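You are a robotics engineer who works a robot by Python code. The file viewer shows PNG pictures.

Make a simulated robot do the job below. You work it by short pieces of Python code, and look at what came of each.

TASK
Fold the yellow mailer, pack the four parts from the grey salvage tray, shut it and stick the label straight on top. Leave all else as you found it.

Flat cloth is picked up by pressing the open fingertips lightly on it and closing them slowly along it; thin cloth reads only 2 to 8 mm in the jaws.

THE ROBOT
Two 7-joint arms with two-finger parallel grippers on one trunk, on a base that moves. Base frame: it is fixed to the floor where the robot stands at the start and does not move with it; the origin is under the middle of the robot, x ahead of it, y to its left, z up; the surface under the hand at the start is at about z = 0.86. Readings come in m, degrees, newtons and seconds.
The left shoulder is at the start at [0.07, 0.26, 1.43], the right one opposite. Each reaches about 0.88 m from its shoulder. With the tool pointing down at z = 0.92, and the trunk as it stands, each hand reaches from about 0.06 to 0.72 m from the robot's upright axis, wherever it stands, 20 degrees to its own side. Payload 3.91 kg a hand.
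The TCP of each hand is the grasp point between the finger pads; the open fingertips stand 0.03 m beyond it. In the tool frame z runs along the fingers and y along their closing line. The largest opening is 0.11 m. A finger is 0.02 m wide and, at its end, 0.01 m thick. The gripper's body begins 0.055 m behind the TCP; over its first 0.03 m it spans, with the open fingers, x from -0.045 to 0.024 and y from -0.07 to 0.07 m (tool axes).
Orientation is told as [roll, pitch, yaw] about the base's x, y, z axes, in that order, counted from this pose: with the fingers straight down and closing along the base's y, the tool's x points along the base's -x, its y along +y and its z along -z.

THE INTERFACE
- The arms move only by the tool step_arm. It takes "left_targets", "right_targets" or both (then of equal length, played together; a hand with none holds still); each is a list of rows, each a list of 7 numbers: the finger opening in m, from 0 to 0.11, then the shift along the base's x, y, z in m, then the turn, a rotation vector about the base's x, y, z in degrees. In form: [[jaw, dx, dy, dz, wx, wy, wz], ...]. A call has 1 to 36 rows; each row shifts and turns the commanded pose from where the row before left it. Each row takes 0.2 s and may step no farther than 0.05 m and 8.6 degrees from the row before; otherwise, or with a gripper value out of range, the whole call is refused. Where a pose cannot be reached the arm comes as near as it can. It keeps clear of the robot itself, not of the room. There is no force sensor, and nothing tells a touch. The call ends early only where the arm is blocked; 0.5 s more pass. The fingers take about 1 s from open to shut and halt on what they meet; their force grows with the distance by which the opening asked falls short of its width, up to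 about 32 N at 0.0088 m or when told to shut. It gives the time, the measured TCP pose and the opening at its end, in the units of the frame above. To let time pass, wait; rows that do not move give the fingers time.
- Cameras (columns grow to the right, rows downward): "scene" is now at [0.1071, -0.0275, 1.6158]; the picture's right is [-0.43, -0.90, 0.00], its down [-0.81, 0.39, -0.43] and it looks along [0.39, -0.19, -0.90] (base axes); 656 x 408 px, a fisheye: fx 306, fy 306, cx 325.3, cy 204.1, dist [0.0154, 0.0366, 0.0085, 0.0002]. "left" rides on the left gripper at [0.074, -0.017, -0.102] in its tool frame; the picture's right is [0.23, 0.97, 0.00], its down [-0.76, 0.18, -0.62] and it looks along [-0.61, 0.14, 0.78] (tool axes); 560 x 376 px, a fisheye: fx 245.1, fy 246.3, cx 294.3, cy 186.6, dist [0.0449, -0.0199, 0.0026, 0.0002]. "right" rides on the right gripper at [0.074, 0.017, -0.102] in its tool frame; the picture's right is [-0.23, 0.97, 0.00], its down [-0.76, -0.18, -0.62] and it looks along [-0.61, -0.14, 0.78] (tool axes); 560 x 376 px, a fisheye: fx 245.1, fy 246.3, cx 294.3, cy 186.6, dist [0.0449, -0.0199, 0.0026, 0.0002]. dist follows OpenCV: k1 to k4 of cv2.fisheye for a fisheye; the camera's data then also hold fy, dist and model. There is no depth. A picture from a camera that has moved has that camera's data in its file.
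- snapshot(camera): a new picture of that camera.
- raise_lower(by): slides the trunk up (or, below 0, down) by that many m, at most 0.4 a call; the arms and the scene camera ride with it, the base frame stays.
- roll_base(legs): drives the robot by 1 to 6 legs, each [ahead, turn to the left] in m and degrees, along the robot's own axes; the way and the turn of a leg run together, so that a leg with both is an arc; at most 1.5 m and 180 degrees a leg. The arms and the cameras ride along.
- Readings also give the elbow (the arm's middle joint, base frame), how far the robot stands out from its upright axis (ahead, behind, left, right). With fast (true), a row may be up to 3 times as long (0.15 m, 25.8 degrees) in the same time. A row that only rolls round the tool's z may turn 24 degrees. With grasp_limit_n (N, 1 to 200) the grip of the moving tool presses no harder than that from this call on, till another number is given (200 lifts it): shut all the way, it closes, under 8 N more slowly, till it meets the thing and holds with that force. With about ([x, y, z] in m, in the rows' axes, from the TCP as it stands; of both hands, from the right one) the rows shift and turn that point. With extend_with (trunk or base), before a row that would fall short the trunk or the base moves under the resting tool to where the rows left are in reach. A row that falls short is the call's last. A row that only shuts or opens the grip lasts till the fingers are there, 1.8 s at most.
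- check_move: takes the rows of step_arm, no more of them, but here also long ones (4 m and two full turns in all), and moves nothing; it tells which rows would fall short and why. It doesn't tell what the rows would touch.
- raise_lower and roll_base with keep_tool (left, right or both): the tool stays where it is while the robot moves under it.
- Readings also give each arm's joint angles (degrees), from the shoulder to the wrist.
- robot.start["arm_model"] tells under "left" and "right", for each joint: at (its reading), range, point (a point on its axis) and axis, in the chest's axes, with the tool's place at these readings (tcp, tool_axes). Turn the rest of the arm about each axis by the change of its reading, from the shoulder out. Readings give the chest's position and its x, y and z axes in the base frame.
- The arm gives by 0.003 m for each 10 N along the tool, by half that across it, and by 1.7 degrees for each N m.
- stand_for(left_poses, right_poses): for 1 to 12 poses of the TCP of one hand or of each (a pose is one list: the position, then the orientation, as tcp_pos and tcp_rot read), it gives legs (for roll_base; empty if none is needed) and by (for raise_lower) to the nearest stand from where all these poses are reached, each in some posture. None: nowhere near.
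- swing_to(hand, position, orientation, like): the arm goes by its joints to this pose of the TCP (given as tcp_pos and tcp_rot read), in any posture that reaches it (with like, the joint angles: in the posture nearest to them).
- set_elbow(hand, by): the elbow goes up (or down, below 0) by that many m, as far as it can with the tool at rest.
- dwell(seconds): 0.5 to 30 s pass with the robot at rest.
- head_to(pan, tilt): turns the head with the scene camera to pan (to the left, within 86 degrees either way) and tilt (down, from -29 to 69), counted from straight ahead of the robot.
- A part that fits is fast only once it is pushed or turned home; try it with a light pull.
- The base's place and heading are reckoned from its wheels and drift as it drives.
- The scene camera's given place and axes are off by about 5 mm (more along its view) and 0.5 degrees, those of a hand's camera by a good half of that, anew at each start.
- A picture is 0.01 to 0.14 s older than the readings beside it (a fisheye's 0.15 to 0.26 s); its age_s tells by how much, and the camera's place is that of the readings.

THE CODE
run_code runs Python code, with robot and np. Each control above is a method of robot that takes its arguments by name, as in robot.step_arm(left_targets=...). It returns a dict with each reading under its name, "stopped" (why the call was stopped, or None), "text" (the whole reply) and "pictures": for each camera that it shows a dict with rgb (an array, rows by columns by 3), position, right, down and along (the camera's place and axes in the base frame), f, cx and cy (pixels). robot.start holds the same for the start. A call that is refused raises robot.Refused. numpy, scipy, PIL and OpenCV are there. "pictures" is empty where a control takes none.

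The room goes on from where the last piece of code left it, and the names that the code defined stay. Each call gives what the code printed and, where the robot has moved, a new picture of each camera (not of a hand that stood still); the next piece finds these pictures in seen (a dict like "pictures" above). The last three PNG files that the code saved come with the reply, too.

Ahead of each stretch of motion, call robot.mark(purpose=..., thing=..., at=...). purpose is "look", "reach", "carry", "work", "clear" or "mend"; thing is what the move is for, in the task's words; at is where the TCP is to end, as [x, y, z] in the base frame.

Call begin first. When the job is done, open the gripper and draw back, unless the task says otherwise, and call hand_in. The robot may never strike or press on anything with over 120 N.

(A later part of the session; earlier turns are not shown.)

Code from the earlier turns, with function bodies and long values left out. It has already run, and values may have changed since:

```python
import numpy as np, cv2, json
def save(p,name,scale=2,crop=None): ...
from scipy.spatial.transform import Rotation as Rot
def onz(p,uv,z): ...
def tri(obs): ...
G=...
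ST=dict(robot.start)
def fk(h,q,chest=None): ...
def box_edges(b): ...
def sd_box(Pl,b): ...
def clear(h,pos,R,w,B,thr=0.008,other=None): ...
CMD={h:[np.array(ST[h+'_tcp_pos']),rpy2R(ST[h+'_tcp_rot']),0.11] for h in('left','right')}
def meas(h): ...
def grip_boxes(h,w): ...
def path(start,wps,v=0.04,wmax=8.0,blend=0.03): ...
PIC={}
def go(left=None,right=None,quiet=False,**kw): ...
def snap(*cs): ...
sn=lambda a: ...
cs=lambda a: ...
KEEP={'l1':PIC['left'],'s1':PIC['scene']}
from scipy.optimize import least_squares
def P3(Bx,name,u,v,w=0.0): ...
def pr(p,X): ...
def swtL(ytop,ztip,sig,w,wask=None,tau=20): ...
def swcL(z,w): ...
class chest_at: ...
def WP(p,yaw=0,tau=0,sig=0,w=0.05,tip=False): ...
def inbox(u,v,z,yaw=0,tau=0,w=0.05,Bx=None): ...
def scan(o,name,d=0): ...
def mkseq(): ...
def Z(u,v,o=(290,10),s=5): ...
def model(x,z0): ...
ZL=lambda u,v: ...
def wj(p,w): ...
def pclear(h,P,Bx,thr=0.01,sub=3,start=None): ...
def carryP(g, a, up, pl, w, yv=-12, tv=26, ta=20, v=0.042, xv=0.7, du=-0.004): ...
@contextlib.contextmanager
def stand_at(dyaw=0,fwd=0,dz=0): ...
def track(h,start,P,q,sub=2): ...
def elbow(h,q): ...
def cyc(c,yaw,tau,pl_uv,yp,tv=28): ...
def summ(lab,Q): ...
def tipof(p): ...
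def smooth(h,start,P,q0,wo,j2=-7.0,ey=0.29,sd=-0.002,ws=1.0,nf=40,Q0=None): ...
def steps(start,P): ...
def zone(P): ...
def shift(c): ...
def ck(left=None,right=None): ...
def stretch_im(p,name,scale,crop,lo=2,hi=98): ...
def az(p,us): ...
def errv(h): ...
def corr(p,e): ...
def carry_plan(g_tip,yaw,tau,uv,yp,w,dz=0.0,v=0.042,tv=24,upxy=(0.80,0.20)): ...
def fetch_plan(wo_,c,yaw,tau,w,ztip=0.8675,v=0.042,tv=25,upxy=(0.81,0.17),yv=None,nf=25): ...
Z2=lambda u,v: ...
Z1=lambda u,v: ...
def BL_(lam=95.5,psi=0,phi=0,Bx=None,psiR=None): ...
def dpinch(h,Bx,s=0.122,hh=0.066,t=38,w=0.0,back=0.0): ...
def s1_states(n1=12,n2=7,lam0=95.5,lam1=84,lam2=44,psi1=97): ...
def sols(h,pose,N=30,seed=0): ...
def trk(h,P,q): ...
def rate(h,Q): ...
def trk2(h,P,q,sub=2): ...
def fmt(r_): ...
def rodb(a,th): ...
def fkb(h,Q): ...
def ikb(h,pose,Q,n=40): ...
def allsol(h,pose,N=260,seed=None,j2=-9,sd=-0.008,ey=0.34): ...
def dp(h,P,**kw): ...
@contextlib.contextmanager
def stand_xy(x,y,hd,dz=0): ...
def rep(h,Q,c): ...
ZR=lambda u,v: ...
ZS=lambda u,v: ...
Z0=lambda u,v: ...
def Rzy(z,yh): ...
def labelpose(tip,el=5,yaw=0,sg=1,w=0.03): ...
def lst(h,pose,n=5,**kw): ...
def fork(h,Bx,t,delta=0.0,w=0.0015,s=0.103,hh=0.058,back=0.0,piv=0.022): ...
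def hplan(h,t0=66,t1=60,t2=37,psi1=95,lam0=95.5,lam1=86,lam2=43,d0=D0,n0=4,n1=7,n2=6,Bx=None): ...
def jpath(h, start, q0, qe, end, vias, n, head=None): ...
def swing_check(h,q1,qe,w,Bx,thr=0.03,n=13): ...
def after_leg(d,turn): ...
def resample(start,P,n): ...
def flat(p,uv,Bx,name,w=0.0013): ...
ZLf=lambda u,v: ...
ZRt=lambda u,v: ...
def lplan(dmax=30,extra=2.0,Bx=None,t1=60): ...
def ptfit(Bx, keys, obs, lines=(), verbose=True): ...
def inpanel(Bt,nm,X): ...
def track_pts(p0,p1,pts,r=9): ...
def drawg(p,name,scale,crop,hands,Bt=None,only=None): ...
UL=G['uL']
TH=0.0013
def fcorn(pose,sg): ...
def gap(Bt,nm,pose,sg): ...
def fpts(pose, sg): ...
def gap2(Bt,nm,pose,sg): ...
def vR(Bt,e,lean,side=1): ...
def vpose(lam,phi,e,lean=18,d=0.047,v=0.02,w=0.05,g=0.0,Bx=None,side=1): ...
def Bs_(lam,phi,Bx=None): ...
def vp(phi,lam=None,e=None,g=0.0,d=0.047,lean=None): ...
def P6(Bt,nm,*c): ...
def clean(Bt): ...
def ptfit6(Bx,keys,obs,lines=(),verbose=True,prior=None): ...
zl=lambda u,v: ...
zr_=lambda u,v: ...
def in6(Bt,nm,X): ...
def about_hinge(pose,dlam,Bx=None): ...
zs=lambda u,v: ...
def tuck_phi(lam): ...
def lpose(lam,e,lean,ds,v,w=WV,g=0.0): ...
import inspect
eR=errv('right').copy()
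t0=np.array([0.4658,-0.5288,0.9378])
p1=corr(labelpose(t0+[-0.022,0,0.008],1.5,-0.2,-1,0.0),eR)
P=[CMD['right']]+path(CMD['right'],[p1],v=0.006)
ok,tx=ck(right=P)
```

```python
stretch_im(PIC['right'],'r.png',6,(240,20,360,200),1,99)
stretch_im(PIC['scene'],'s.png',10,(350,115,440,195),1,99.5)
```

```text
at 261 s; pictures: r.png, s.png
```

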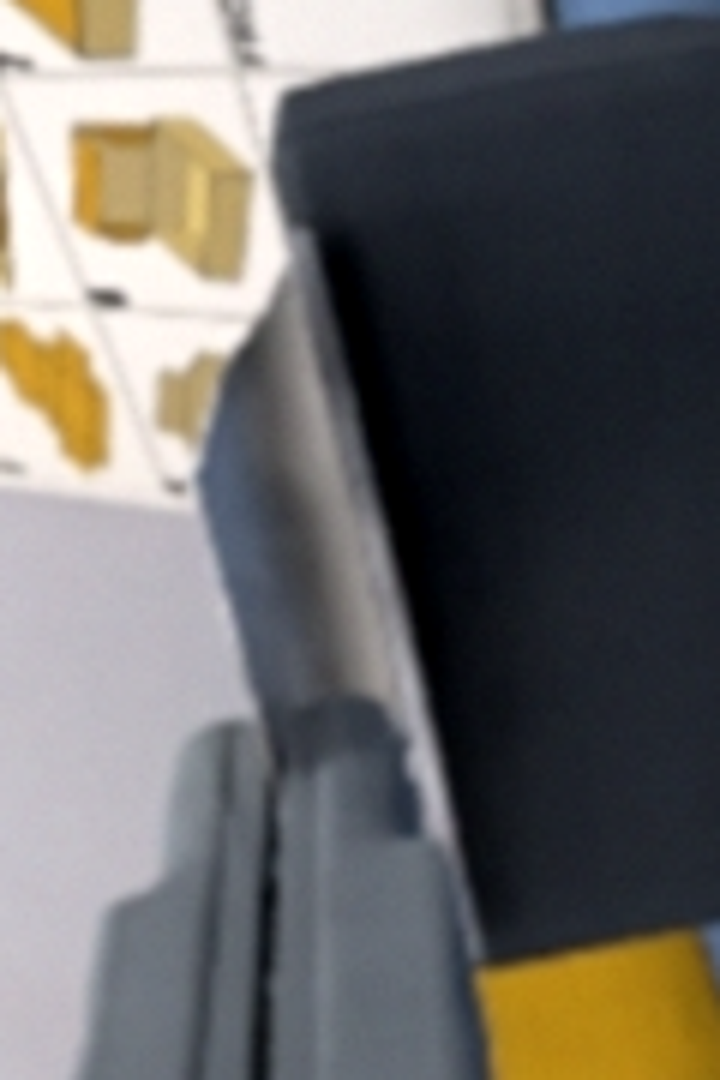

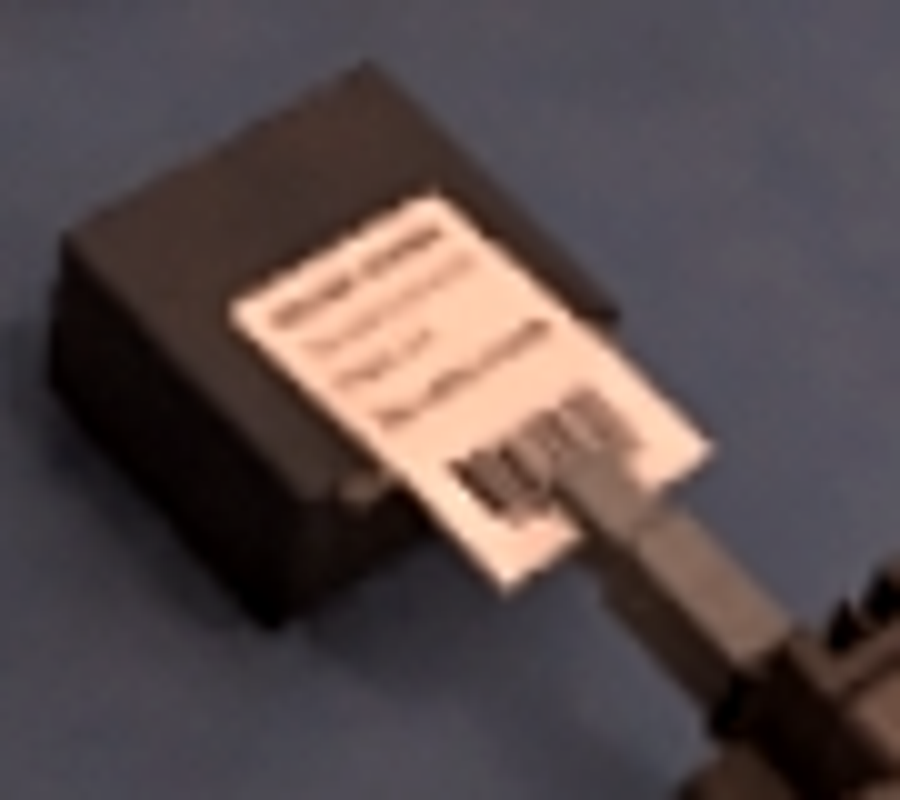

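```python
eR=np.array([-0.0003,-0.0012,0.0013])
w1=corr(labelpose([0.385,-0.5285,0.968],1.5,-0.2,-1,0.0),eR)
w2=corr(labelpose([0.378,-0.520,1.005],1.5,0.5,-1,0.0),eR)
P=path(CMD['right'],[w1+[0.012,0.025],w2+[0.014]])
P=P+[P[-1]]
ok,tx=ck(right=P);print(ok,len(P),tx[:400])
Q=track('right',CMD['right'],P,ST['right_joint angles']);print(Q[[0,len(Q)//2,-1]].round(1))
if ok:
    robot.mark(purpose='carry',thing='label',at=[float(x) for x in w2[0]])
    go(right=P)
    snap()
    KEEP['lab2']={k:PIC[k] for k in PIC}
    save(PIC['scene'],'s.png',5,(330,100,490,240))
    save(PIC['right'],'r.png',2)
```

```text
True 9 every row is in reach
[[-11.2  50.6 -62.6  86.8  65.2  14.3 -37.2]
 [-23.7  51.8 -50.7  94.1  61.5  18.6 -41.9]
 [-30.6  55.  -45.4 103.7  59.7  17.7 -46.6]]
NOTE ["right joints allow a turn about the tool's z of: [220.0, -130.0]"]
left [ 0.6144 -0.124   0.9521] [29.8, -16.8, -96.3] w 0.0583 err mm [-0.  -0.7  0.2] deg [-0.1 -0.4  0.3] q [7.1, -7.2, -30.5, 94.9, 17.6, -70.1, -70.9] elb [0.2764, 0.1106, 1.063]
right [ 0.3475 -0.5187  1.0061] [-88.3, -0.1, 90.5] w 0.0 err mm [-0.8  0.4  1.6] deg [0.1 0.2 0. ] q [-21.1, 58.9, -61.9, 103.0, 70.1, 14.1, -43.9] elb [0.0241, -0.6253, 1.2234]
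t 263.4 chest [0.1054, -0.0627, 1.4294]
at 263 s; pictures: scene, right, s.png, r.png
```

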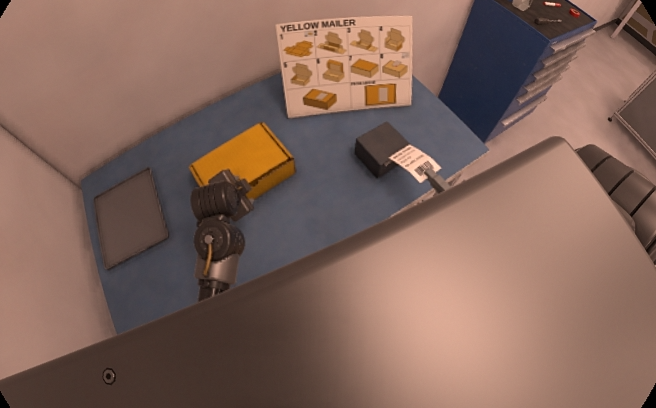

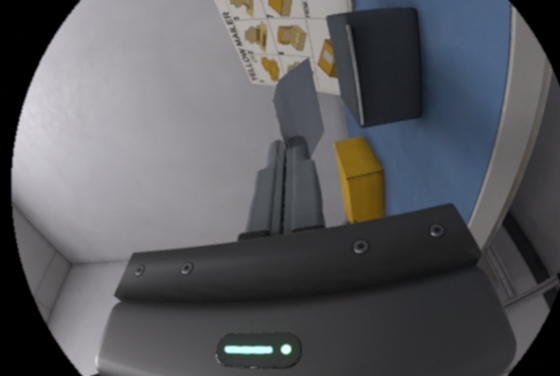

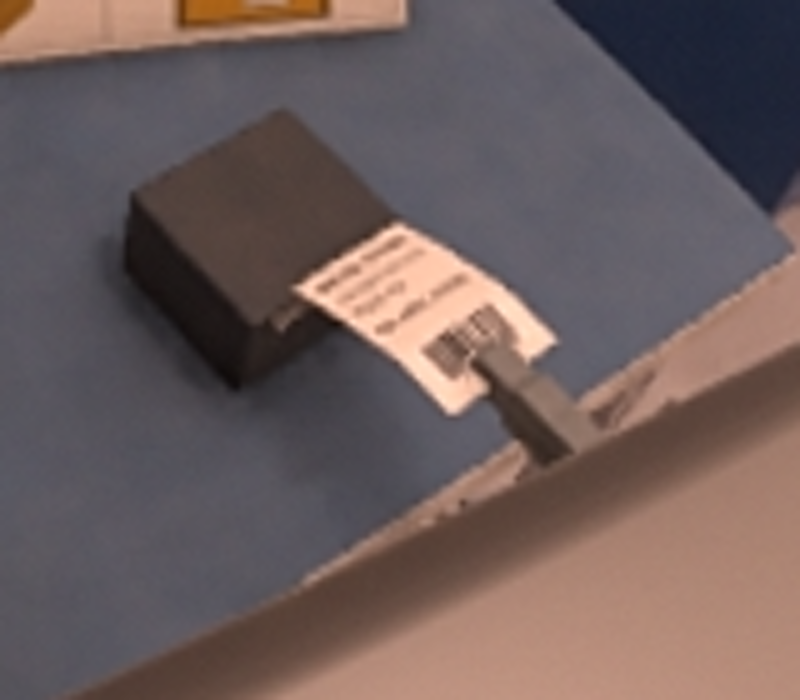

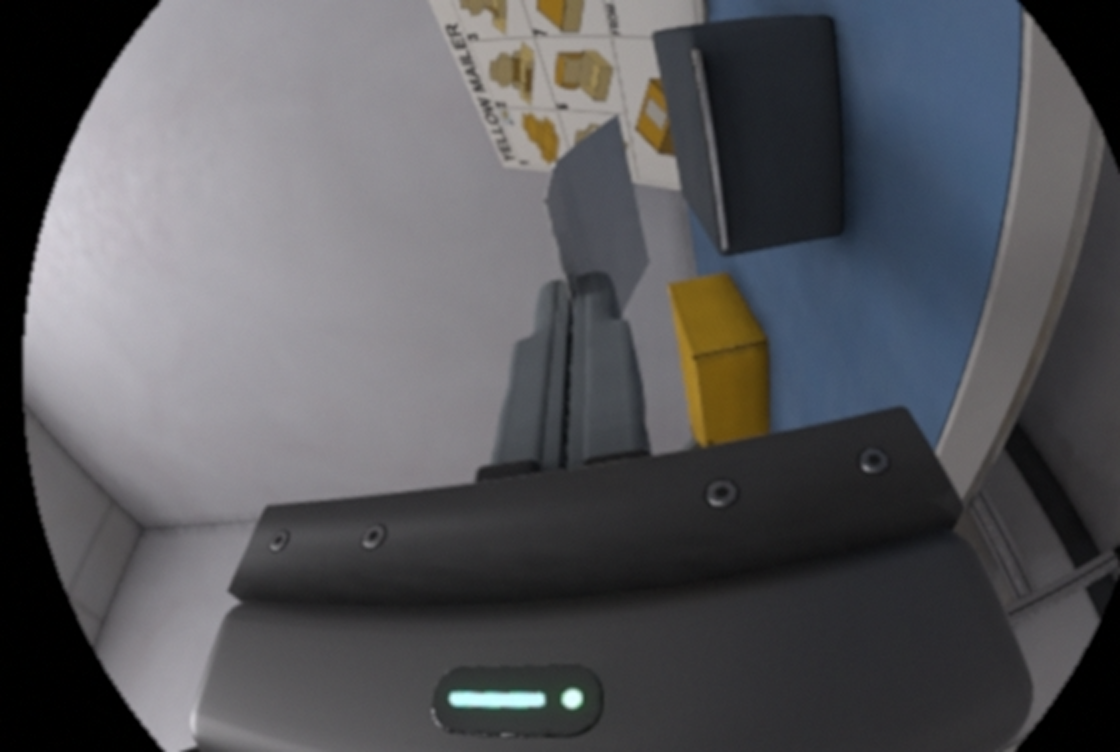

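```python
stretch_im(PIC['right'],'r.png',8,(255,40,345,175),1,99)
stretch_im(PIC['scene'],'s.png',14,(380,135,450,195),1,99.5)
```

```text
at 263 s; pictures: r.png, s.png
```

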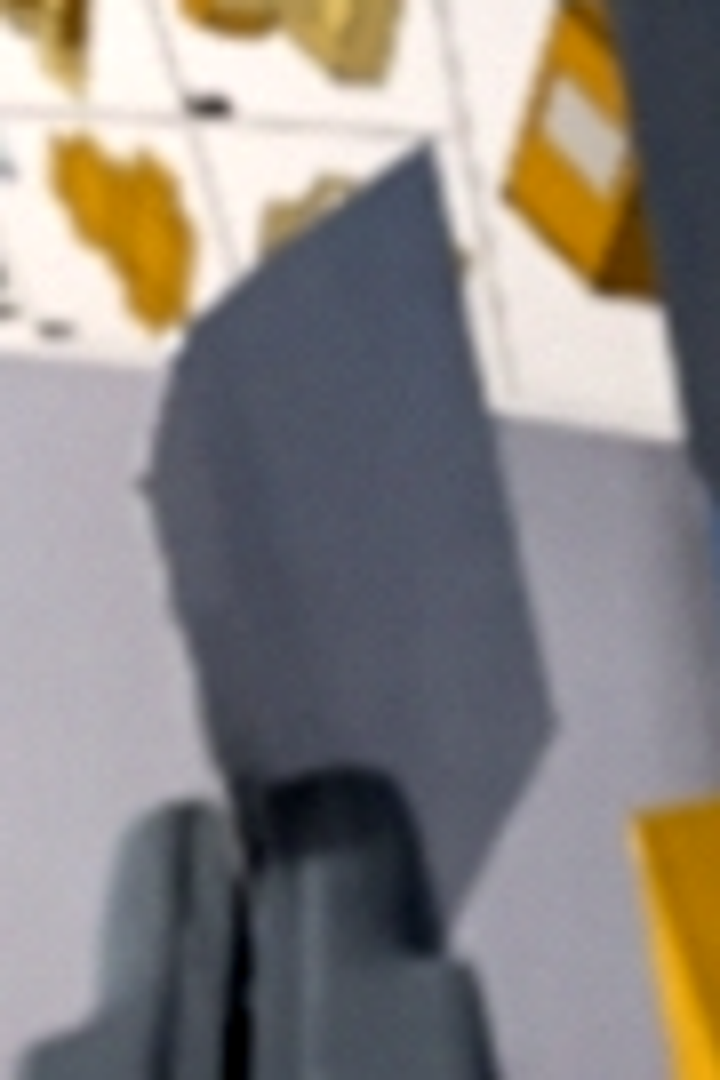

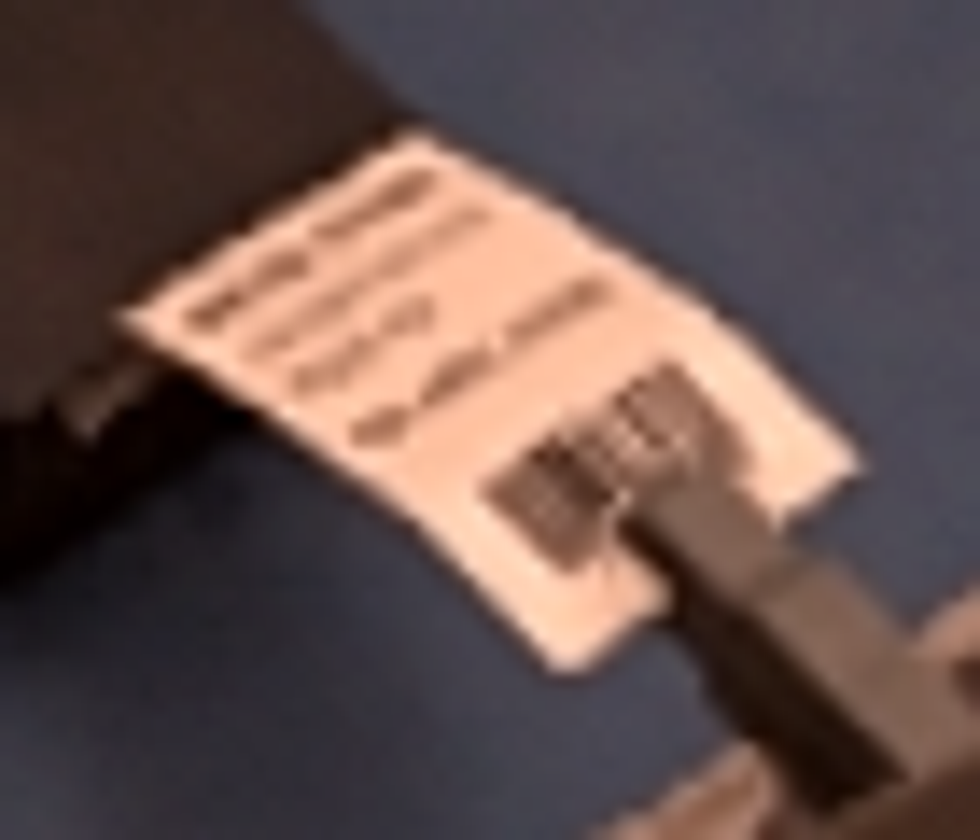

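```python
S=KEEP['lab2']['scene'];Rr=KEEP['lab2']['right']
zs=lambda u,v:np.array(Z(u,v,(380,135),14)); zr=lambda u,v:np.array(Z(u,v,(255,40),8))
m=meas('right');print(m[0],m[1].round(3))
for nm,a,b in [('farR',zs(415,122),zr(432,135)),('farL',zs(112,315),zr(558,722)),('nearR',zs(868,467),zr(135,483)),('kinkR',zs(700,295),zr(190,330))]:
    X,r=tri([(S,a),(Rr,b)]);print(nm,X.round(4),r,'tool',(m[1].T@(X-m[0])).round(4))
for nm,a in [('nearL',zs(565,685)),('nearR',zs(868,467)),('kinkL',zs(405,515)),('kinkR',zs(700,295)),('tipL',zs(628,505)),('tipR',zs(700,465))]:
    X=onz(S,a,1.005 if 'tip' not in nm else 1.013);print(nm,X.round(4),(m[1].T@(X-m[0])).round(4))
```

```text
[ 0.3475 -0.5187  1.0061] [[ 0.009 -0.03   1.   ]
 [-1.     0.001  0.009]
 [-0.002 -1.    -0.03 ]]
farR [ 0.4729 -0.5563  0.9796] [array([-0.,  0.]), array([-0.1, -0.1])] tool [0.0387 0.0227 0.1258]
farL [ 0.4724 -0.48    0.9785] [array([ 0.2, -0.4]), array([0.9, 0.8])] tool [-0.0376  0.024   0.126 ]
nearR [ 0.361  -0.5587  1.0062] [array([ 0.1, -0.2]), array([0.8, 0.6])] tool [ 0.0401 -0.0005  0.0132]
kinkR [ 0.4047 -0.5572  1.0051] [array([-0.1,  0.1]), array([-0.5, -0.4])] tool [ 0.039  -0.0008  0.0569]
nearL [ 0.3601 -0.4811  1.005 ] [-0.0375  0.0008  0.0129]
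nearR [ 0.3612 -0.559   1.005 ] [0.0404 0.0006 0.0133]
kinkL [ 0.4007 -0.4799  1.005 ] [-0.0383 -0.0004  0.0536]
kinkR [ 0.4049 -0.5579  1.005 ] [ 0.0397 -0.0007  0.0571]
tipL [ 0.3778 -0.5099  1.013 ] [-0.0085 -0.0078  0.0301]
tipR [ 0.3765 -0.5267  1.013 ] [ 0.0083 -0.0078  0.0287]
at 263 s; pictures: none, as the robot has not moved
```

```python
Bt=Bs_(-0.5,84)
print('UL',UL,'TH',TH)
for u in (0,UL/2,UL): print(u,P3(Bt,'lid',u,0,-TH).round(4),P3(Bt,'lid',u,0.1,-TH).round(4))
def presR(az,el): 
    return Rzy([cs(el)*cs(az),cs(el)*sn(az),-sn(el)],[-sn(az)*1.0,cs(az),0])
print(presR(-55,52).round(3))
qL=ST['left_joint angles']
for az in (-25,-35,-45,-55,-65):
  for el in (45,52,60):
    R=presR(az,el);out=[]
    up=[CMD['left'][0]+[0,0,0.04],CMD['left'][1],0.058]
    wps=[up]+[[np.array([x,-0.163,0.94])-R[:,2]*0.03,R,0.03] for x in (0.76,0.665)]
    q=qL;st=CMD['left']
    for w in wps:
        P=path(st,[w]);Q=track('left',st,P,q);q=Q[-1];st=w;out.append(q.round(0))
    print(az,el,out[1],out[2])
```

```text
UL 0.3124215197839773 TH 0.0013
0 [ 0.9472 -0.1516  0.9413] [ 0.9425 -0.0517  0.9413]
0.15621075989198865 [ 0.7912 -0.159   0.9399] [ 0.7865 -0.0591  0.9399]
0.3124215197839773 [ 0.6351 -0.1664  0.9385] [ 0.6304 -0.0665  0.9385]
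[[-0.452  0.819  0.353]
 [ 0.646  0.574 -0.504]
 [-0.616  0.    -0.788]]
-25 45 [ 23.  -8. -30.  72.  11. -51.   5.] [ 16.  -0. -49.  88.  25. -59.  10.]
-25 52 [ 25. -10. -27.  69.  11. -59.   3.] [ 18.  -1. -46.  88.  19. -68.  13.]
-25 60 [ 29. -14. -24.  65.  13. -67.  -2.] [ 20.  -5. -41.  85.  15. -76.  11.]
-35 45 [ 22.  -9. -19.  72.  -4. -51.  -1.] [ 13.  -1. -36.  90.   4. -57.   9.]
-35 52 [ 25. -12. -17.  70.  -1. -59.  -5.] [ 15.  -3. -34.  89.   1. -66.   9.]
-35 60 [ 29. -15. -15.  65.   5. -67. -11.] [ 17.  -8. -30.  86.   2. -75.   3.]
-45 45 [ 23. -12.  -7.  70. -19. -52.  -8.] [ 12.  -3. -24.  90. -17. -56.   8.]
-45 52 [ 25. -15.  -6.  68. -12. -61. -15.] [ 14.  -7. -21.  88. -18. -65.   5.]
-45 60 [ 29. -17.  -7.  64.  -2. -68. -22.] [ 16. -12. -19.  86. -10. -75.  -6.]
-55 45 [ 25. -15.   7.  66. -30. -56. -21.] [ 13.  -7. -12.  86. -37. -56.   4.]
-55 52 [ 28. -18.   6.  65. -19. -64. -28.] [ 14. -12.  -8.  85. -34. -67.  -2.]
-55 60 [ 31. -19.   2.  62.  -7. -70. -35.] [ 16. -16.  -8.  84. -19. -77. -17.]
-65 45 [ 30. -16.  16.  58. -39. -59. -28.] [ 17. -10.  -1.  80. -53. -57.   1.]
-65 52 [ 31. -20.  16.  60. -24. -68. -40.] [ 17. -17.   6.  81. -47. -71. -12.]
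-65 60 [ 34. -20.   9.  58.  -8. -73. -48.] [ 17. -21.   2.  82. -23. -81. -31.]
at 263 s; pictures: none, as the robot has not moved
```

```python
am=robot.start['arm_model']
print([ (j['range']) for j in am['left']['joints']] if 'joints' in am['left'] else am['left'].keys())
qR=ST['right_joint angles']
stg=labelpose([0.49,-0.30,1.03],3,2.7,-1,0.0)
hov=labelpose([0.671,-0.1647,0.995],3,2.7,-1,0.0)
lay=labelpose([0.671,-0.1647,0.950],6,2.7,-1,0.0)
bk=labelpose([0.58,-0.169,0.965],6,2.7,-1,0.01)
P=path(CMD['right'],[stg,hov,lay,bk],blend=0.001)
Q=track('right',CMD['right'],P,qR)
for p,q in zip(P,Q): print(tipof(p).round(3),q.round(0))
print(ck(right=P))
up=[CMD['left'][0]+[0,0,0.04],CMD['left'][1],0.058]
for az in (-35,-45,-55,-65):
  for el in (40,48,56):
    R=presR(az,el)
    wps=[up]+[[np.array([x,-0.15,0.94])-R[:,2]*0.03+[0,0,dz],R,0.03] for x,dz in ((0.755,0.04),(0.755,0),(0.67,0))]
    P=path(CMD['left'],wps)
    print(az,el,len(P),ck(left=P)[1][:200])
```

```text
dict_keys(['at', 'range', 'point', 'axis', 'slides', 'tcp', 'tool_axes'])
[ 0.396 -0.485  1.008] [-22.  55. -58. 107.  64.  12. -52.]
[ 0.413 -0.451  1.012] [-21.  52. -57. 111.  60.  10. -58.]
[ 0.43  -0.417  1.016] [-18.  48. -58. 114.  58.   6. -64.]
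[ 0.447 -0.383  1.02 ] [-16.  44. -59. 116.  56.   3. -69.]
[ 0.465 -0.349  1.024] [-13.  40. -60. 117.  55.   0. -74.]
[ 0.482 -0.316  1.028] [-11.  35. -61. 117.  54.  -3. -79.]
[ 0.506 -0.288  1.027] [ -8.  30. -62. 114.  53.  -5. -81.]
[ 0.537 -0.265  1.021] [ -4.  25. -61. 110.  51.  -7. -81.]
[ 0.567 -0.243  1.015] [ -0.  21. -61. 105.  50.  -8. -81.]
[ 0.597 -0.22   1.009] [  3.  16. -61.  99.  49.  -8. -80.]
[ 0.627 -0.198  1.004] [  6.  11. -61.  92.  47.  -8. -79.]
[ 0.657 -0.175  0.998] [  9.   7. -60.  85.  46.  -7. -78.]
[ 0.671 -0.165  0.973] [ 11.   4. -59.  77.  45.  -5. -75.]
[ 0.655 -0.165  0.953] [  9.   4. -60.  76.  45.  -4. -74.]
[ 0.618 -0.167  0.959] [  5.   7. -62.  83.  48.  -5. -77.]
[ 0.58  -0.169  0.965] [  1.   9. -63.  90.  51.  -5. -81.]
(True, 'every row is in reach')
-35 40 11 every row is in reach
-35 48 11 every row is in reach
-35 56 11 every row is in reach
-45 40 10 every row is in reach
-45 48 10 every row is in reach
-45 56 10 every row is in reach
-55 40 10 every row is in reach
-55 48 9 every row is in reach
-55 56 9 every row is in reach
-65 40 9 every row is in reach
-65 48 9 every row is in reach
-65 56 8 every row is in reach
at 263 s; pictures: scene
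```

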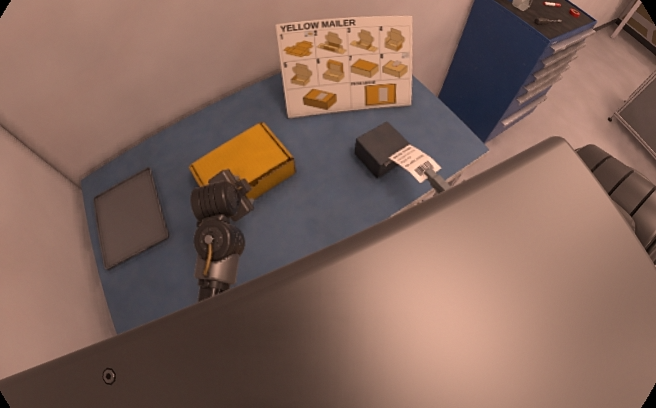

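```python
def hgap(pl,prr):
    # smallest distance between the two grippers' box models
    best=(9,None,None)
    for k,b in grip_boxes('left',pl[2]).items():
        X=np.concatenate([np.linspace(pl[0]+pl[1]@a,pl[0]+pl[1]@c,10) for a,c in box_edges(b)])
        Pl=(X-prr[0])@prr[1]
        for k2,b2 in grip_boxes('right',prr[2]).items():
            d=sd_box(Pl,b2).min()
            if d<best[0]: best=(round(float(d),3),k,k2)
    return best
def lowpt(pose):
    F=np.vstack([fpts(pose,1),fpts(pose,-1)]); i=F[:,2].argmin(); zmin=F[i,2]
    return F[F[:,2]<zmin+0.0003].mean(0)
def prespose(xy,z,az,el,w):
    p=[np.zeros(3),presR(az,el),w]; p[0]=np.array([xy[0],xy[1],z])-lowpt(p); return p
for az,el in ((-40,48),(-45,50),(-50,50),(-55,50),(-45,56)):
    for nm,xy,z in (('hover',(0.755,-0.11),0.99),('far',(0.752,-0.158),0.94),('near',(0.668,-0.165),0.94)):
        p=prespose(xy,z,az,el,0.03)
        Q=allsol('left',p,j2=-23,ey=9)
        E=np.array([fk('left',q)[2][3] for q in Q]);g=Q[:,1]>-8
        print(az,el,nm,'elbow y max',E[:,1].max().round(2),'J2>-8: y',E[g,1].min().round(2) if g.any() else None,'gap',hgap(p,lay),[c for c in clear('left',*p,Bt,0.012) if c[0][:3]!='tip'])
```

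```text
-40 48 hover elbow y max 0.25 J2>-8: y 0.1 gap (0.077, 'body2', 'body') []
-40 48 far elbow y max 0.19 J2>-8: y 0.1 gap (0.034, 'body', 'tip-') []
-40 48 near elbow y max 0.22 J2>-8: y 0.11 gap (-0.014, 'body', 'body') []
-45 50 hover elbow y max 0.25 J2>-8: y 0.1 gap (0.079, 'tip-', 'tip-') []
-45 50 far elbow y max 0.19 J2>-8: y 0.09 gap (0.037, 'body', 'tip-') []
-45 50 near elbow y max 0.22 J2>-8: y 0.12 gap (-0.014, 'body', 'body') []
-50 50 hover elbow y max 0.25 J2>-8: y 0.1 gap (0.079, 'tip-', 'tip-') []
-50 50 far elbow y max 0.19 J2>-8: y 0.1 gap (0.038, 'body', 'tip-') []
-50 50 near elbow y max 0.22 J2>-8: y 0.1 gap (-0.014, 'body', 'body') []
-55 50 hover elbow y max 0.25 J2>-8: y 0.1 gap (0.078, 'tip-', 'tip-') []
-55 50 far elbow y max 0.19 J2>-8: y 0.1 gap (0.04, 'body', 'tip-') []
-55 50 near elbow y max 0.22 J2>-8: y 0.11 gap (-0.014, 'body', 'body') []
-45 56 hover elbow y max 0.22 J2>-8: y 0.11 gap (0.079, 'tip-', 'tip-') []
-45 56 far elbow y max 0.17 J2>-8: y 0.09 gap (0.044, 'body', 'tip-') []
-45 56 near elbow y max 0.19 J2>-8: y 0.09 gap (-0.01, 'body', 'body') []
at 263 s; pictures: none, as the robot has not moved
```

```python
stg=corr(labelpose([0.50,-0.29,1.025],3,2.7,-1,0.0),eR)
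PR=path(CMD['right'],[stg],v=0.026)
PR=PR+[PR[-1]]
upL=[CMD['left'][0]+[0.004,0.012,0.05],CMD['left'][1],0.058]
PL=path(CMD['left'],[[CMD['left'][0]+[0,0,0.008],CMD['left'][1],0.058,0.008,0.002],upL+[0.016]])
PL=[CMD['left']]*(len(PR)-1-len(PL))+PL+[PL[-1]]
print(len(PL),len(PR))
Q=track('left',CMD['left'],PL,ST['left_joint angles']);print(Q[-1].round(1))
print(min(hgap(a,b) for a,b in zip(PL,PR)))
ok,tx=ck(left=PL,right=PR);print(ok,tx)
if ok and Q[:,1].min()>-7.8:
    robot.mark(purpose='carry',thing='label',at=[float(x) for x in stg[0]])
    go(left=PL,right=PR)
    snap()
    KEEP['lab3']={k:PIC[k] for k in PIC}
    save(PIC['scene'],'s.png',5,(170,100,380,250))
    save(PIC['right'],'r.png',2)
    save(PIC['left'],'l.png',2)
```

```text
12 12
[ 11.   -1.9 -30.6 103.4  -0.7 -80.7 -50.8]
(0.143, 'body', 'tip-')
True every row is in reach
NOTE ["left joints allow a turn about the tool's z of: [270.0, -30.0]", "right joints allow a turn about the tool's z of: [260.0, -90.0]"]
left [ 0.6177 -0.112   1.0034] [29.7, -17.0, -96.4] w 0.0581 err mm [-0.7 -0.7  1.5] deg [-0.3 -0.3  0.2] q [10.2, -4.5, -33.1, 103.1, 20.1, -80.2, -69.9] elb [0.2997, 0.1232, 1.0653]
right [ 0.4675 -0.2915  1.0254] [-87.1, -0.3, 92.7] w 0.0 err mm [-2.9 -1.3  0.1] deg [ 0.3 -0.1 -0. ] q [-5.7, 31.9, -66.7, 114.2, 57.4, -4.6, -79.7] elb [0.0843, -0.4994, 1.0961]
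t 266.5 chest [0.1059, -0.0627, 1.4296]
at 266 s; pictures: scene, right, left, s.png, r.png, l.png
```

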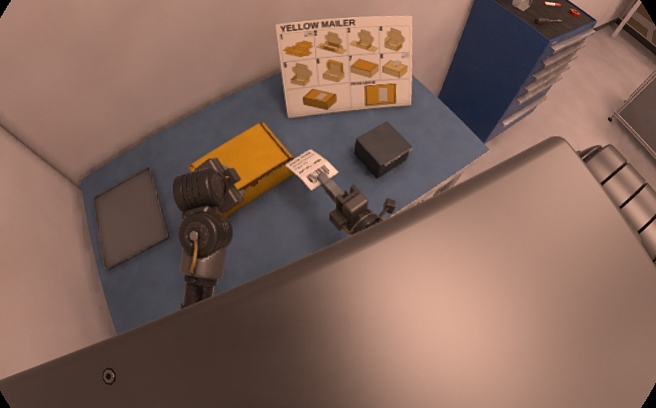

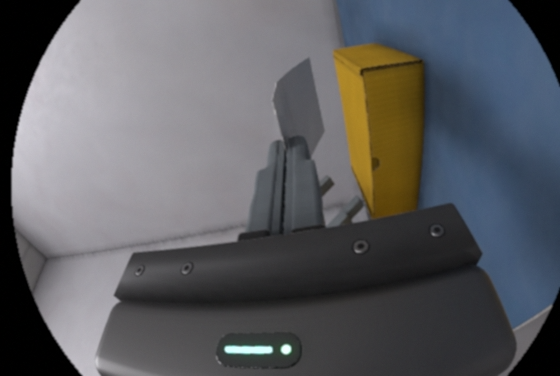

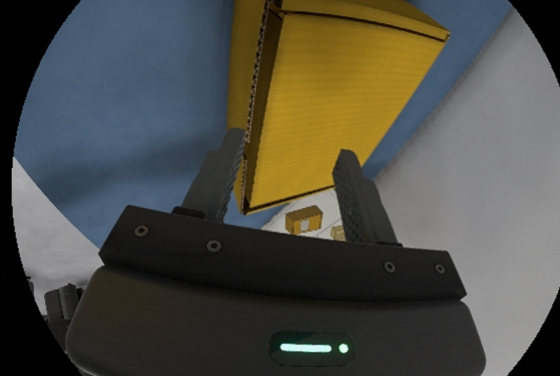

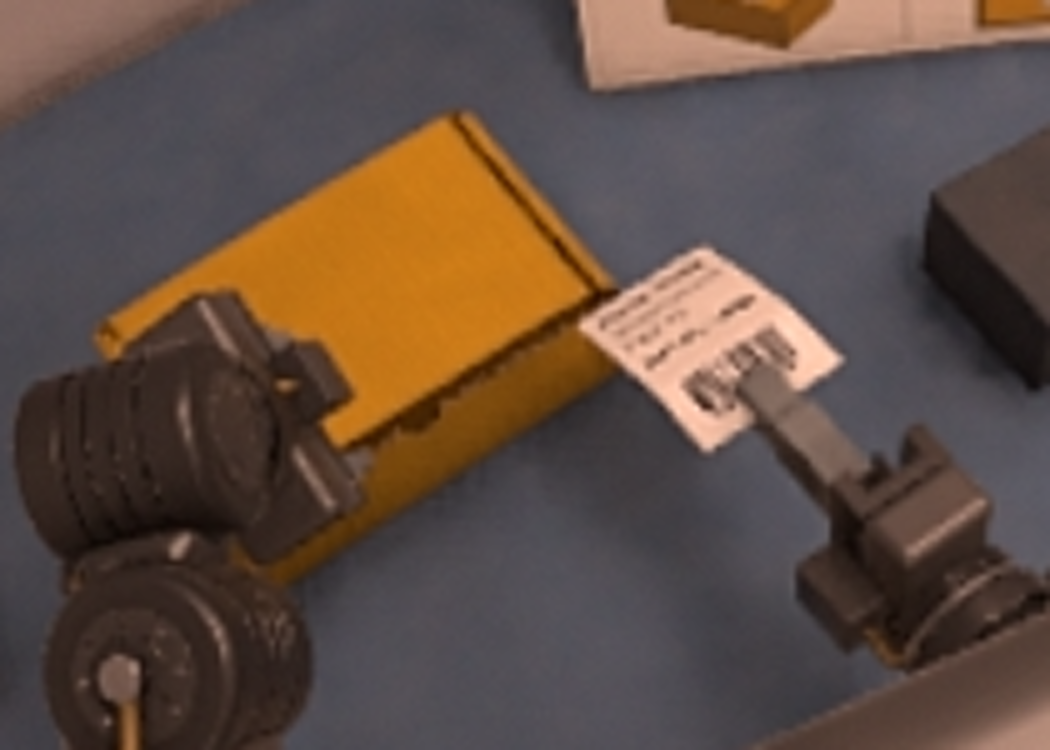

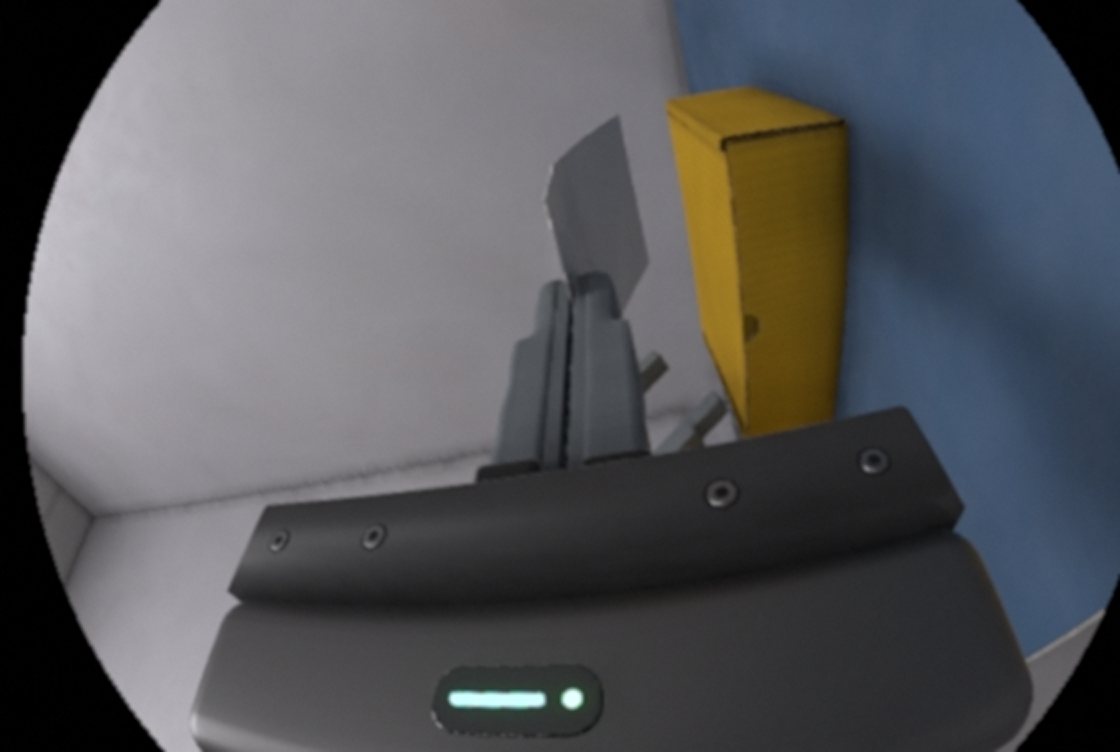

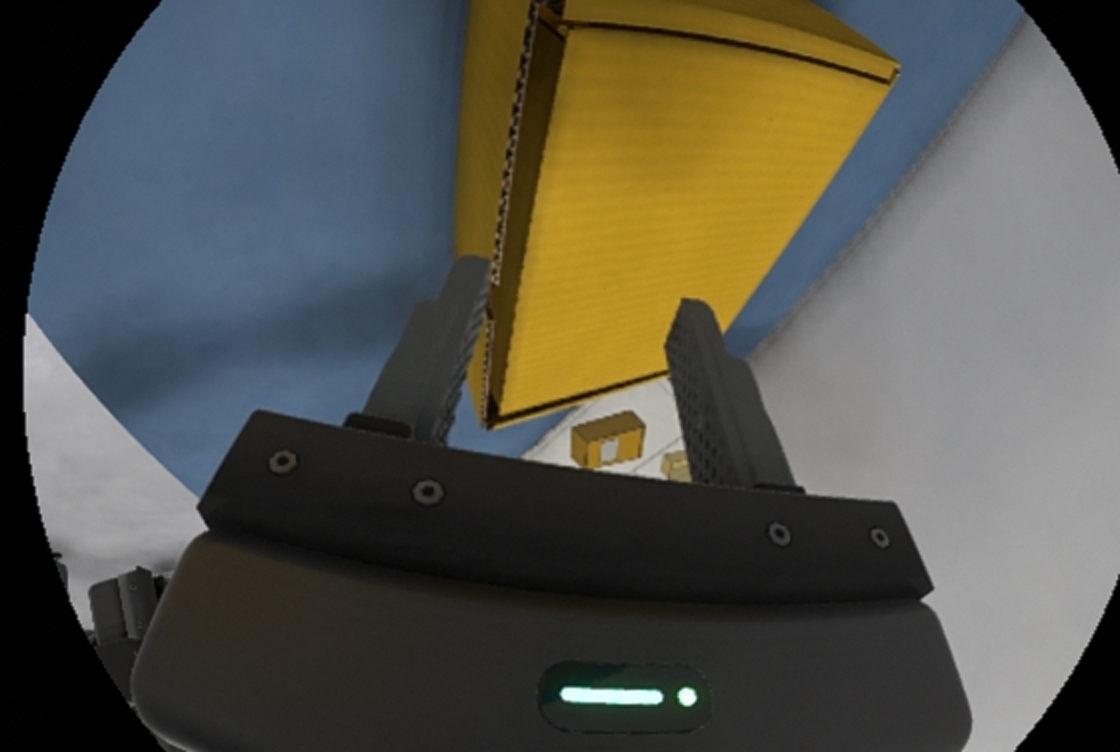

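```python
stretch_im(PIC['left'],'l.png',5,(220,0,460,220),1,99.5)
stretch_im(PIC['right'],'r.png',6,(315,30,440,225),1,99.5)
stretch_im(PIC['scene'],'s.png',9,(180,115,305,225),1,99.5)
print(G)
```

```text
{'D': np.float64(0.07991937749270048), 'W': np.float64(0.12460655120904235), 'vo': np.float64(0.20223683071627319), 'vs': np.float64(0.20820839067836786), 'vi': np.float64(0.28405670656297977), 've': np.float64(0.12191934922609973), 'vE': np.float64(0.19704237925956342), 'uH': np.float64(0.15732034008287282), 'uF': np.float64(0.15674223975652743), 'uL': np.float64(0.3124215197839773), 'uT': np.float64(0.3835157545936077), 'vd': np.float64(0.11415632127537664), 'vD': np.float64(0.18139754331072414), 'vt': np.float64(0.10849189418048809), 'uI': np.float64(0.07425775842346796), 'uo': np.float64(0.08011842949143697)}
at 266 s; pictures: l.png, r.png, s.png
```

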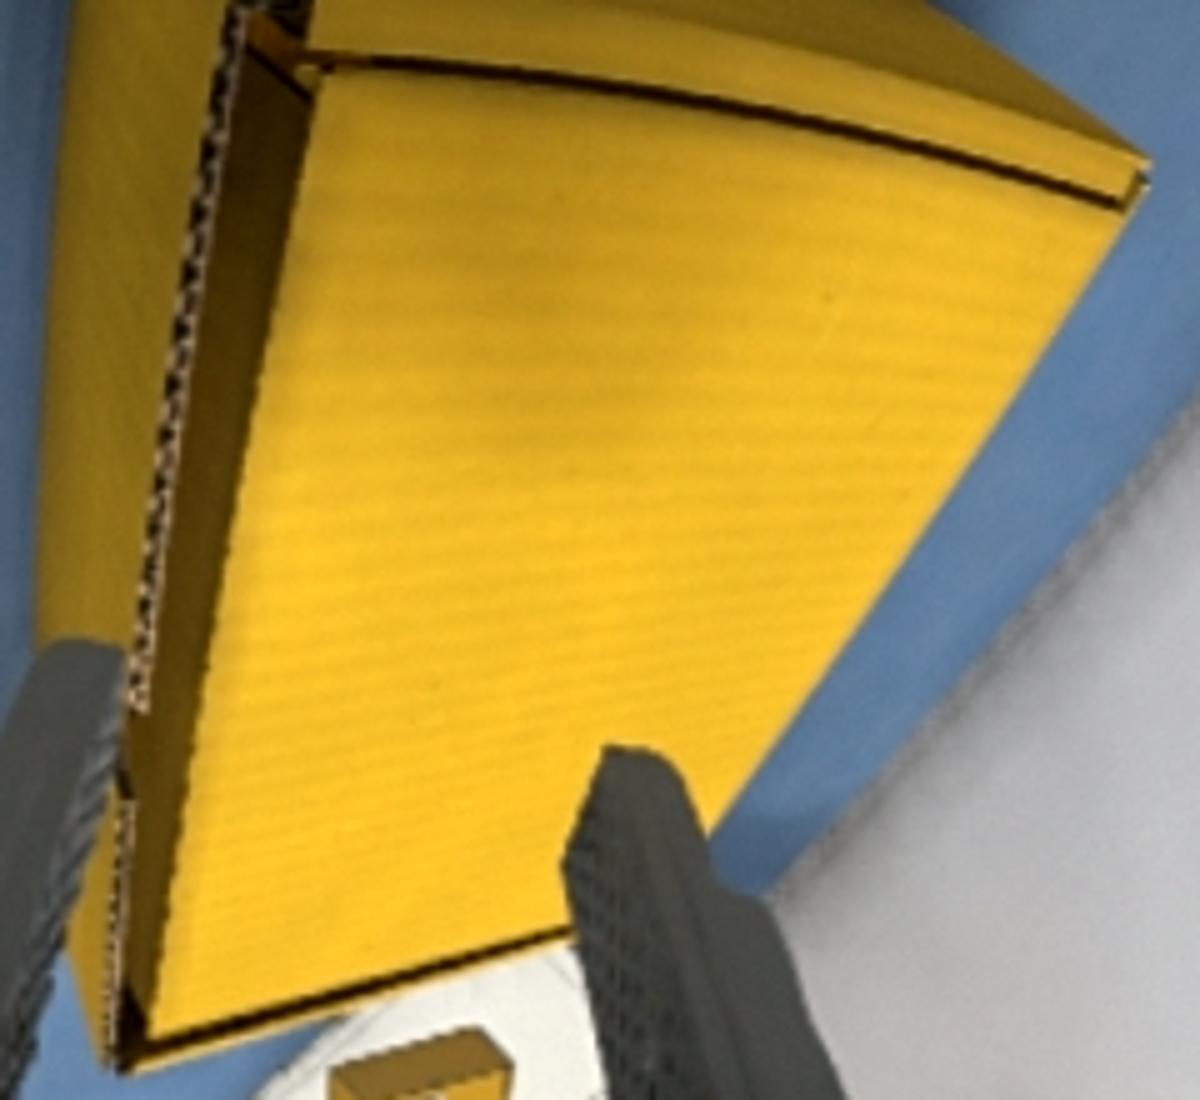

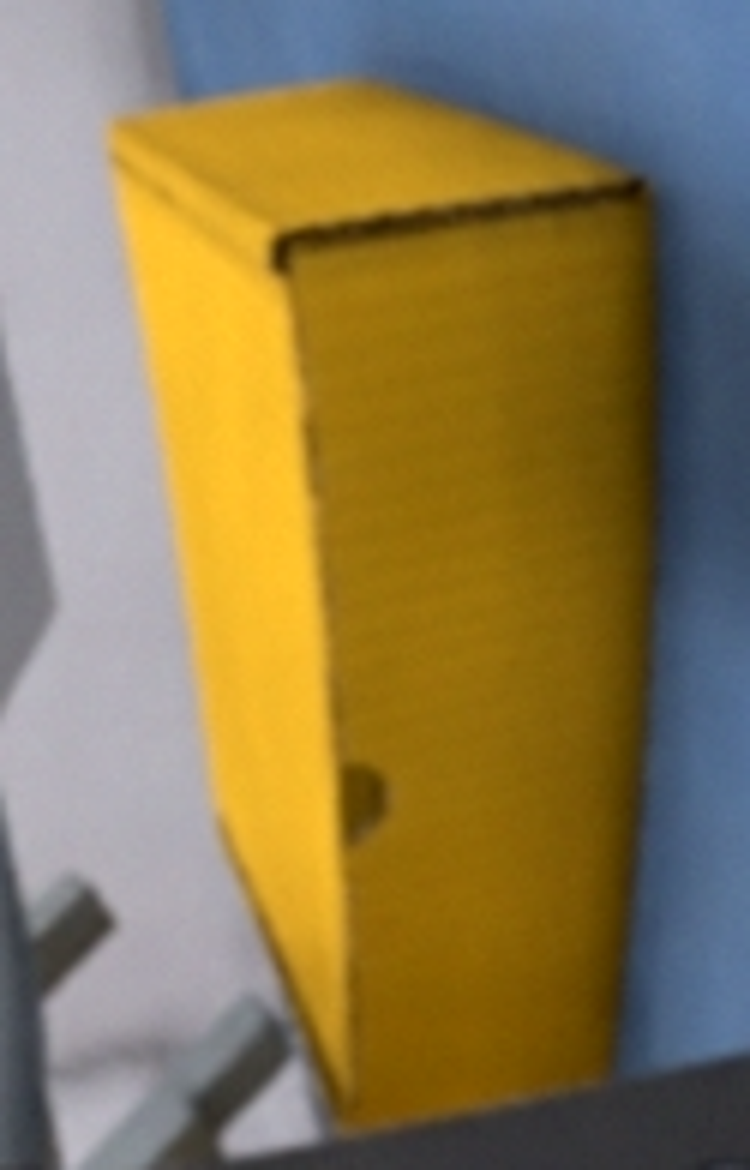

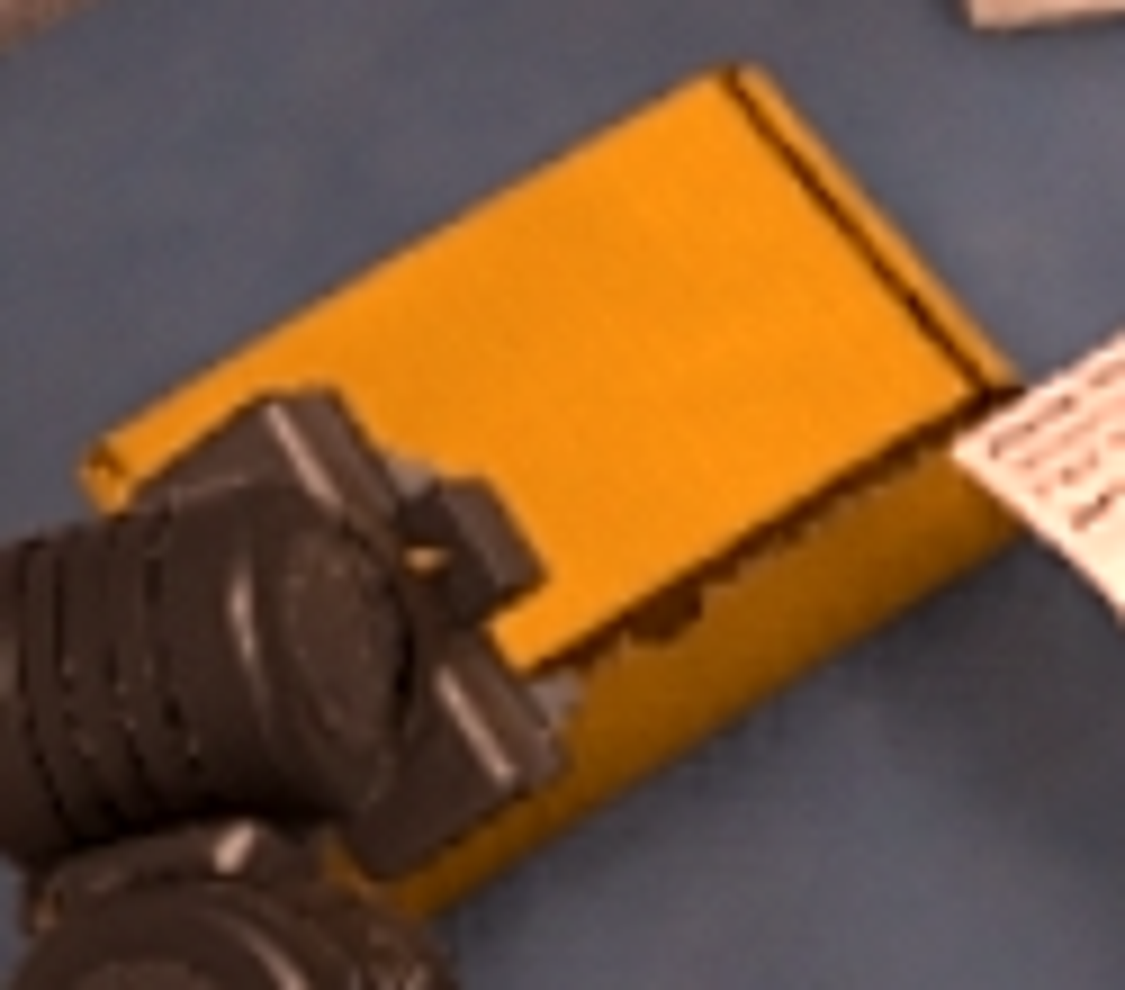

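```python
K=KEEP['lab3'];S,L_,Rr=K['scene'],K['left'],K['right']
zl=lambda u,v:np.array(Z(u,v,(220,0),5)); zr=lambda u,v:np.array(Z(u,v,(315,30),6)); zs=lambda u,v:np.array(Z(u,v,(180,115),9))
print('FR',tri([(L_,zl(152,1040)),(S,zs(975,392))]))
print('RL',tri([(L_,zl(1118,212)),(S,zs(118,455)),(Rr,zr(218,812))]))
print('RR',tri([(Rr,zr(112,166)),(S,zs(718,76))]))
for z in (0.939,0.941):
    print(z,'FL',onz(L_,zl(322,72),z).round(4),'RL',onz(L_,zl(1118,212),z).round(4),'FR',onz(L_,zl(152,1040),z).round(4))
    print('   scene RR',onz(S,zs(718,76),z).round(4),'FR',onz(S,zs(975,392),z).round(4),'front',onz(S,zs(525,668),z).round(4),'RL',onz(S,zs(110,440),z).round(4))
# rigid rectangle fit
def lidpts(x):
    cx,cy,cz,yw,pt,hl,hw=x; R=Rot.from_euler('ZY',[yw,pt],degrees=True).as_matrix()
    return {k:np.array([cx,cy,cz])+R@np.array([a*hl,b*hw,0]) for k,(a,b) in dict(FL=(-1,1),FR=(-1,-1),RL=(1,1),RR=(1,-1)).items()}
ob=[(L_,'FL',zl(322,72)),(L_,'RL',zl(1118,212)),(L_,'FR',zl(152,1040)),(S,'FR',zs(975,392)),(S,'RR',zs(718,76)),(Rr,'RR',zr(112,166)),(Rr,'RL',zr(218,812))]
s=least_squares(lambda x:np.concatenate([pr(p,lidpts(x)[k])-uv for p,k,uv in ob]),[0.712,-0.163,0.94,2.7,0,0.078,0.114],x_scale=[.002,.002,.002,1,1,.002,.002])
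print(s.x.round(4),s.fun.round(1))
m=meas('right')
print('label far', tri([(S,np.array(Z(705,245,(170,100),5))),(Rr,np.array([618/2-0.5,116/2-0.5]))]),tri([(S,np.array(Z(578,322,(170,100),5))),(Rr,np.array([649/2-0.5,261/2-0.5]))]))
```

```text
FR (array([ 0.6374, -0.2791,  0.9371]), [array([-0.2, -0.1]), array([-0.1, -0.1])])
RL (array([ 0.7764, -0.0458,  0.941 ]), [array([-1. ,  1.3]), array([-0.5, -0.3]), array([0.5, 0.4])])
RR (array([ 0.7878, -0.2712,  0.9434]), [array([-0.3, -0.4]), array([-0.2,  0.2])])
0.939 FL [ 0.626  -0.0518  0.939 ] RL [ 0.7802 -0.0449  0.939 ] FR [ 0.6366 -0.2753  0.939 ]
   scene RR [ 0.7923 -0.2731  0.939 ] FR [ 0.6358 -0.2786  0.939 ] front [ 0.6308 -0.1233  0.939 ] RL [ 0.7834 -0.0463  0.939 ]
0.941 FL [ 0.625  -0.0511  0.941 ] RL [ 0.7766 -0.0443  0.941 ] FR [ 0.6354 -0.2709  0.941 ]
   scene RR [ 0.7905 -0.2726  0.941 ] FR [ 0.6345 -0.2781  0.941 ] front [ 0.6295 -0.1232  0.941 ] RL [ 0.7817 -0.0465  0.941 ]
[ 0.7074 -0.1615  0.9396  2.8253 -1.3283  0.0755  0.1132] [-0.2 -0.1  0.4  0.7  0.2  0.1 -0.4 -0.2 -0.2  0.6  0.8 -0.5  0.3  0.6]
label far (array([ 0.5895, -0.3228,  0.9982]), [array([-0.4,  0.5]), array([-1.2, -1.4])]) (array([ 0.5866, -0.2487,  0.998 ]), [array([-0.1,  0.4]), array([-0.6, -0.7])])
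at 266 s; pictures: none, as the robot has not moved
```

```python
LC=np.array([0.708,-0.1618,0.9398]);LY=2.8;LP=-1.3
RLID=Rot.from_euler('ZY',[LY,LP],degrees=True).as_matrix()
def lid(a,b,c=0.0): return LC+RLID@np.array([a,b,c])
VOFF=-0.006
def presR2(az,el):
    Rt=Rot.from_euler('ZY',[LY,-1.6],degrees=True).as_matrix()
    return Rt@presR(az-LY,el)
def press(a,b,c,az=-42,el=52,w=0.036):
    p=[np.zeros(3),presR2(az,el),w]
    lo=[]
    for sg in (1,-1):
        F=fpts(p,sg);h=F@RLID[:,2];lo.append(F[h<h.min()+0.0003].mean(0))
    p[0]=lid(a,b,c)-np.mean(lo,0); return p
tipH=lid(-0.037,VOFF+0.001,0.046)
eR=np.array([-0.001,-0.0013,0.0005])
hovR=corr(labelpose(tipH,3,LY+0.2,-1,0.0),eR)
midR=corr(labelpose([0.60,-0.20,1.012],3,LY+0.2,-1,0.0),eR)
PR=path(CMD['right'],[midR+[0.022,0.06],hovR+[0.014]])
hovL=press(0.045,0.062,0.05)
PL=path(CMD['left'],[hovL],v=0.022,wmax=6.5)
PR=[CMD['right']]+PR
n=max(len(PL),len(PR))+1
PL=PL+[PL[-1]]*(n-len(PL));PR=PR+[PR[-1]]*(n-len(PR))
print(n,[hgap(a,b)[0] for a,b in zip(PL,PR)])
print(track('left',CMD['left'],PL,ST['left_joint angles'])[::2].round(0))
print(pclear('left',PL,Bs_(-1,84),0.01,start=CMD['left'])[:3],pclear('right',PR,Bs_(-1,84),0.01,start=CMD['right'])[:3])
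ok,tx=ck(left=PL,right=PR);print(ok,tx,hovL[0],hovR[0])
```

```text
15 [0.147, 0.136, 0.127, 0.121, 0.119, 0.119, 0.117, 0.113, 0.101, 0.092, 0.086, 0.082, 0.078, 0.069, 0.069]
[[ 10.  -8. -26. 101.  17. -80. -69.]
 [ 11. -14. -16.  98.  11. -78. -61.]
 [ 14. -17.  -6.  94.   4. -77. -50.]
 [ 18. -18.   1.  90.  -4. -75. -35.]
 [ 21. -16.   2.  87. -14. -73. -20.]
 [ 21. -13.  -0.  86. -23. -72.  -8.]
 [ 22. -10.  -3.  86. -30. -71.   2.]
 [ 24.  -6.  -6.  85. -35. -69.  11.]]
[] []
True every row is in reach [ 0.7401 -0.0907  1.0204] [ 0.6413 -0.1689  0.986 ]
at 266 s; pictures: scene
```

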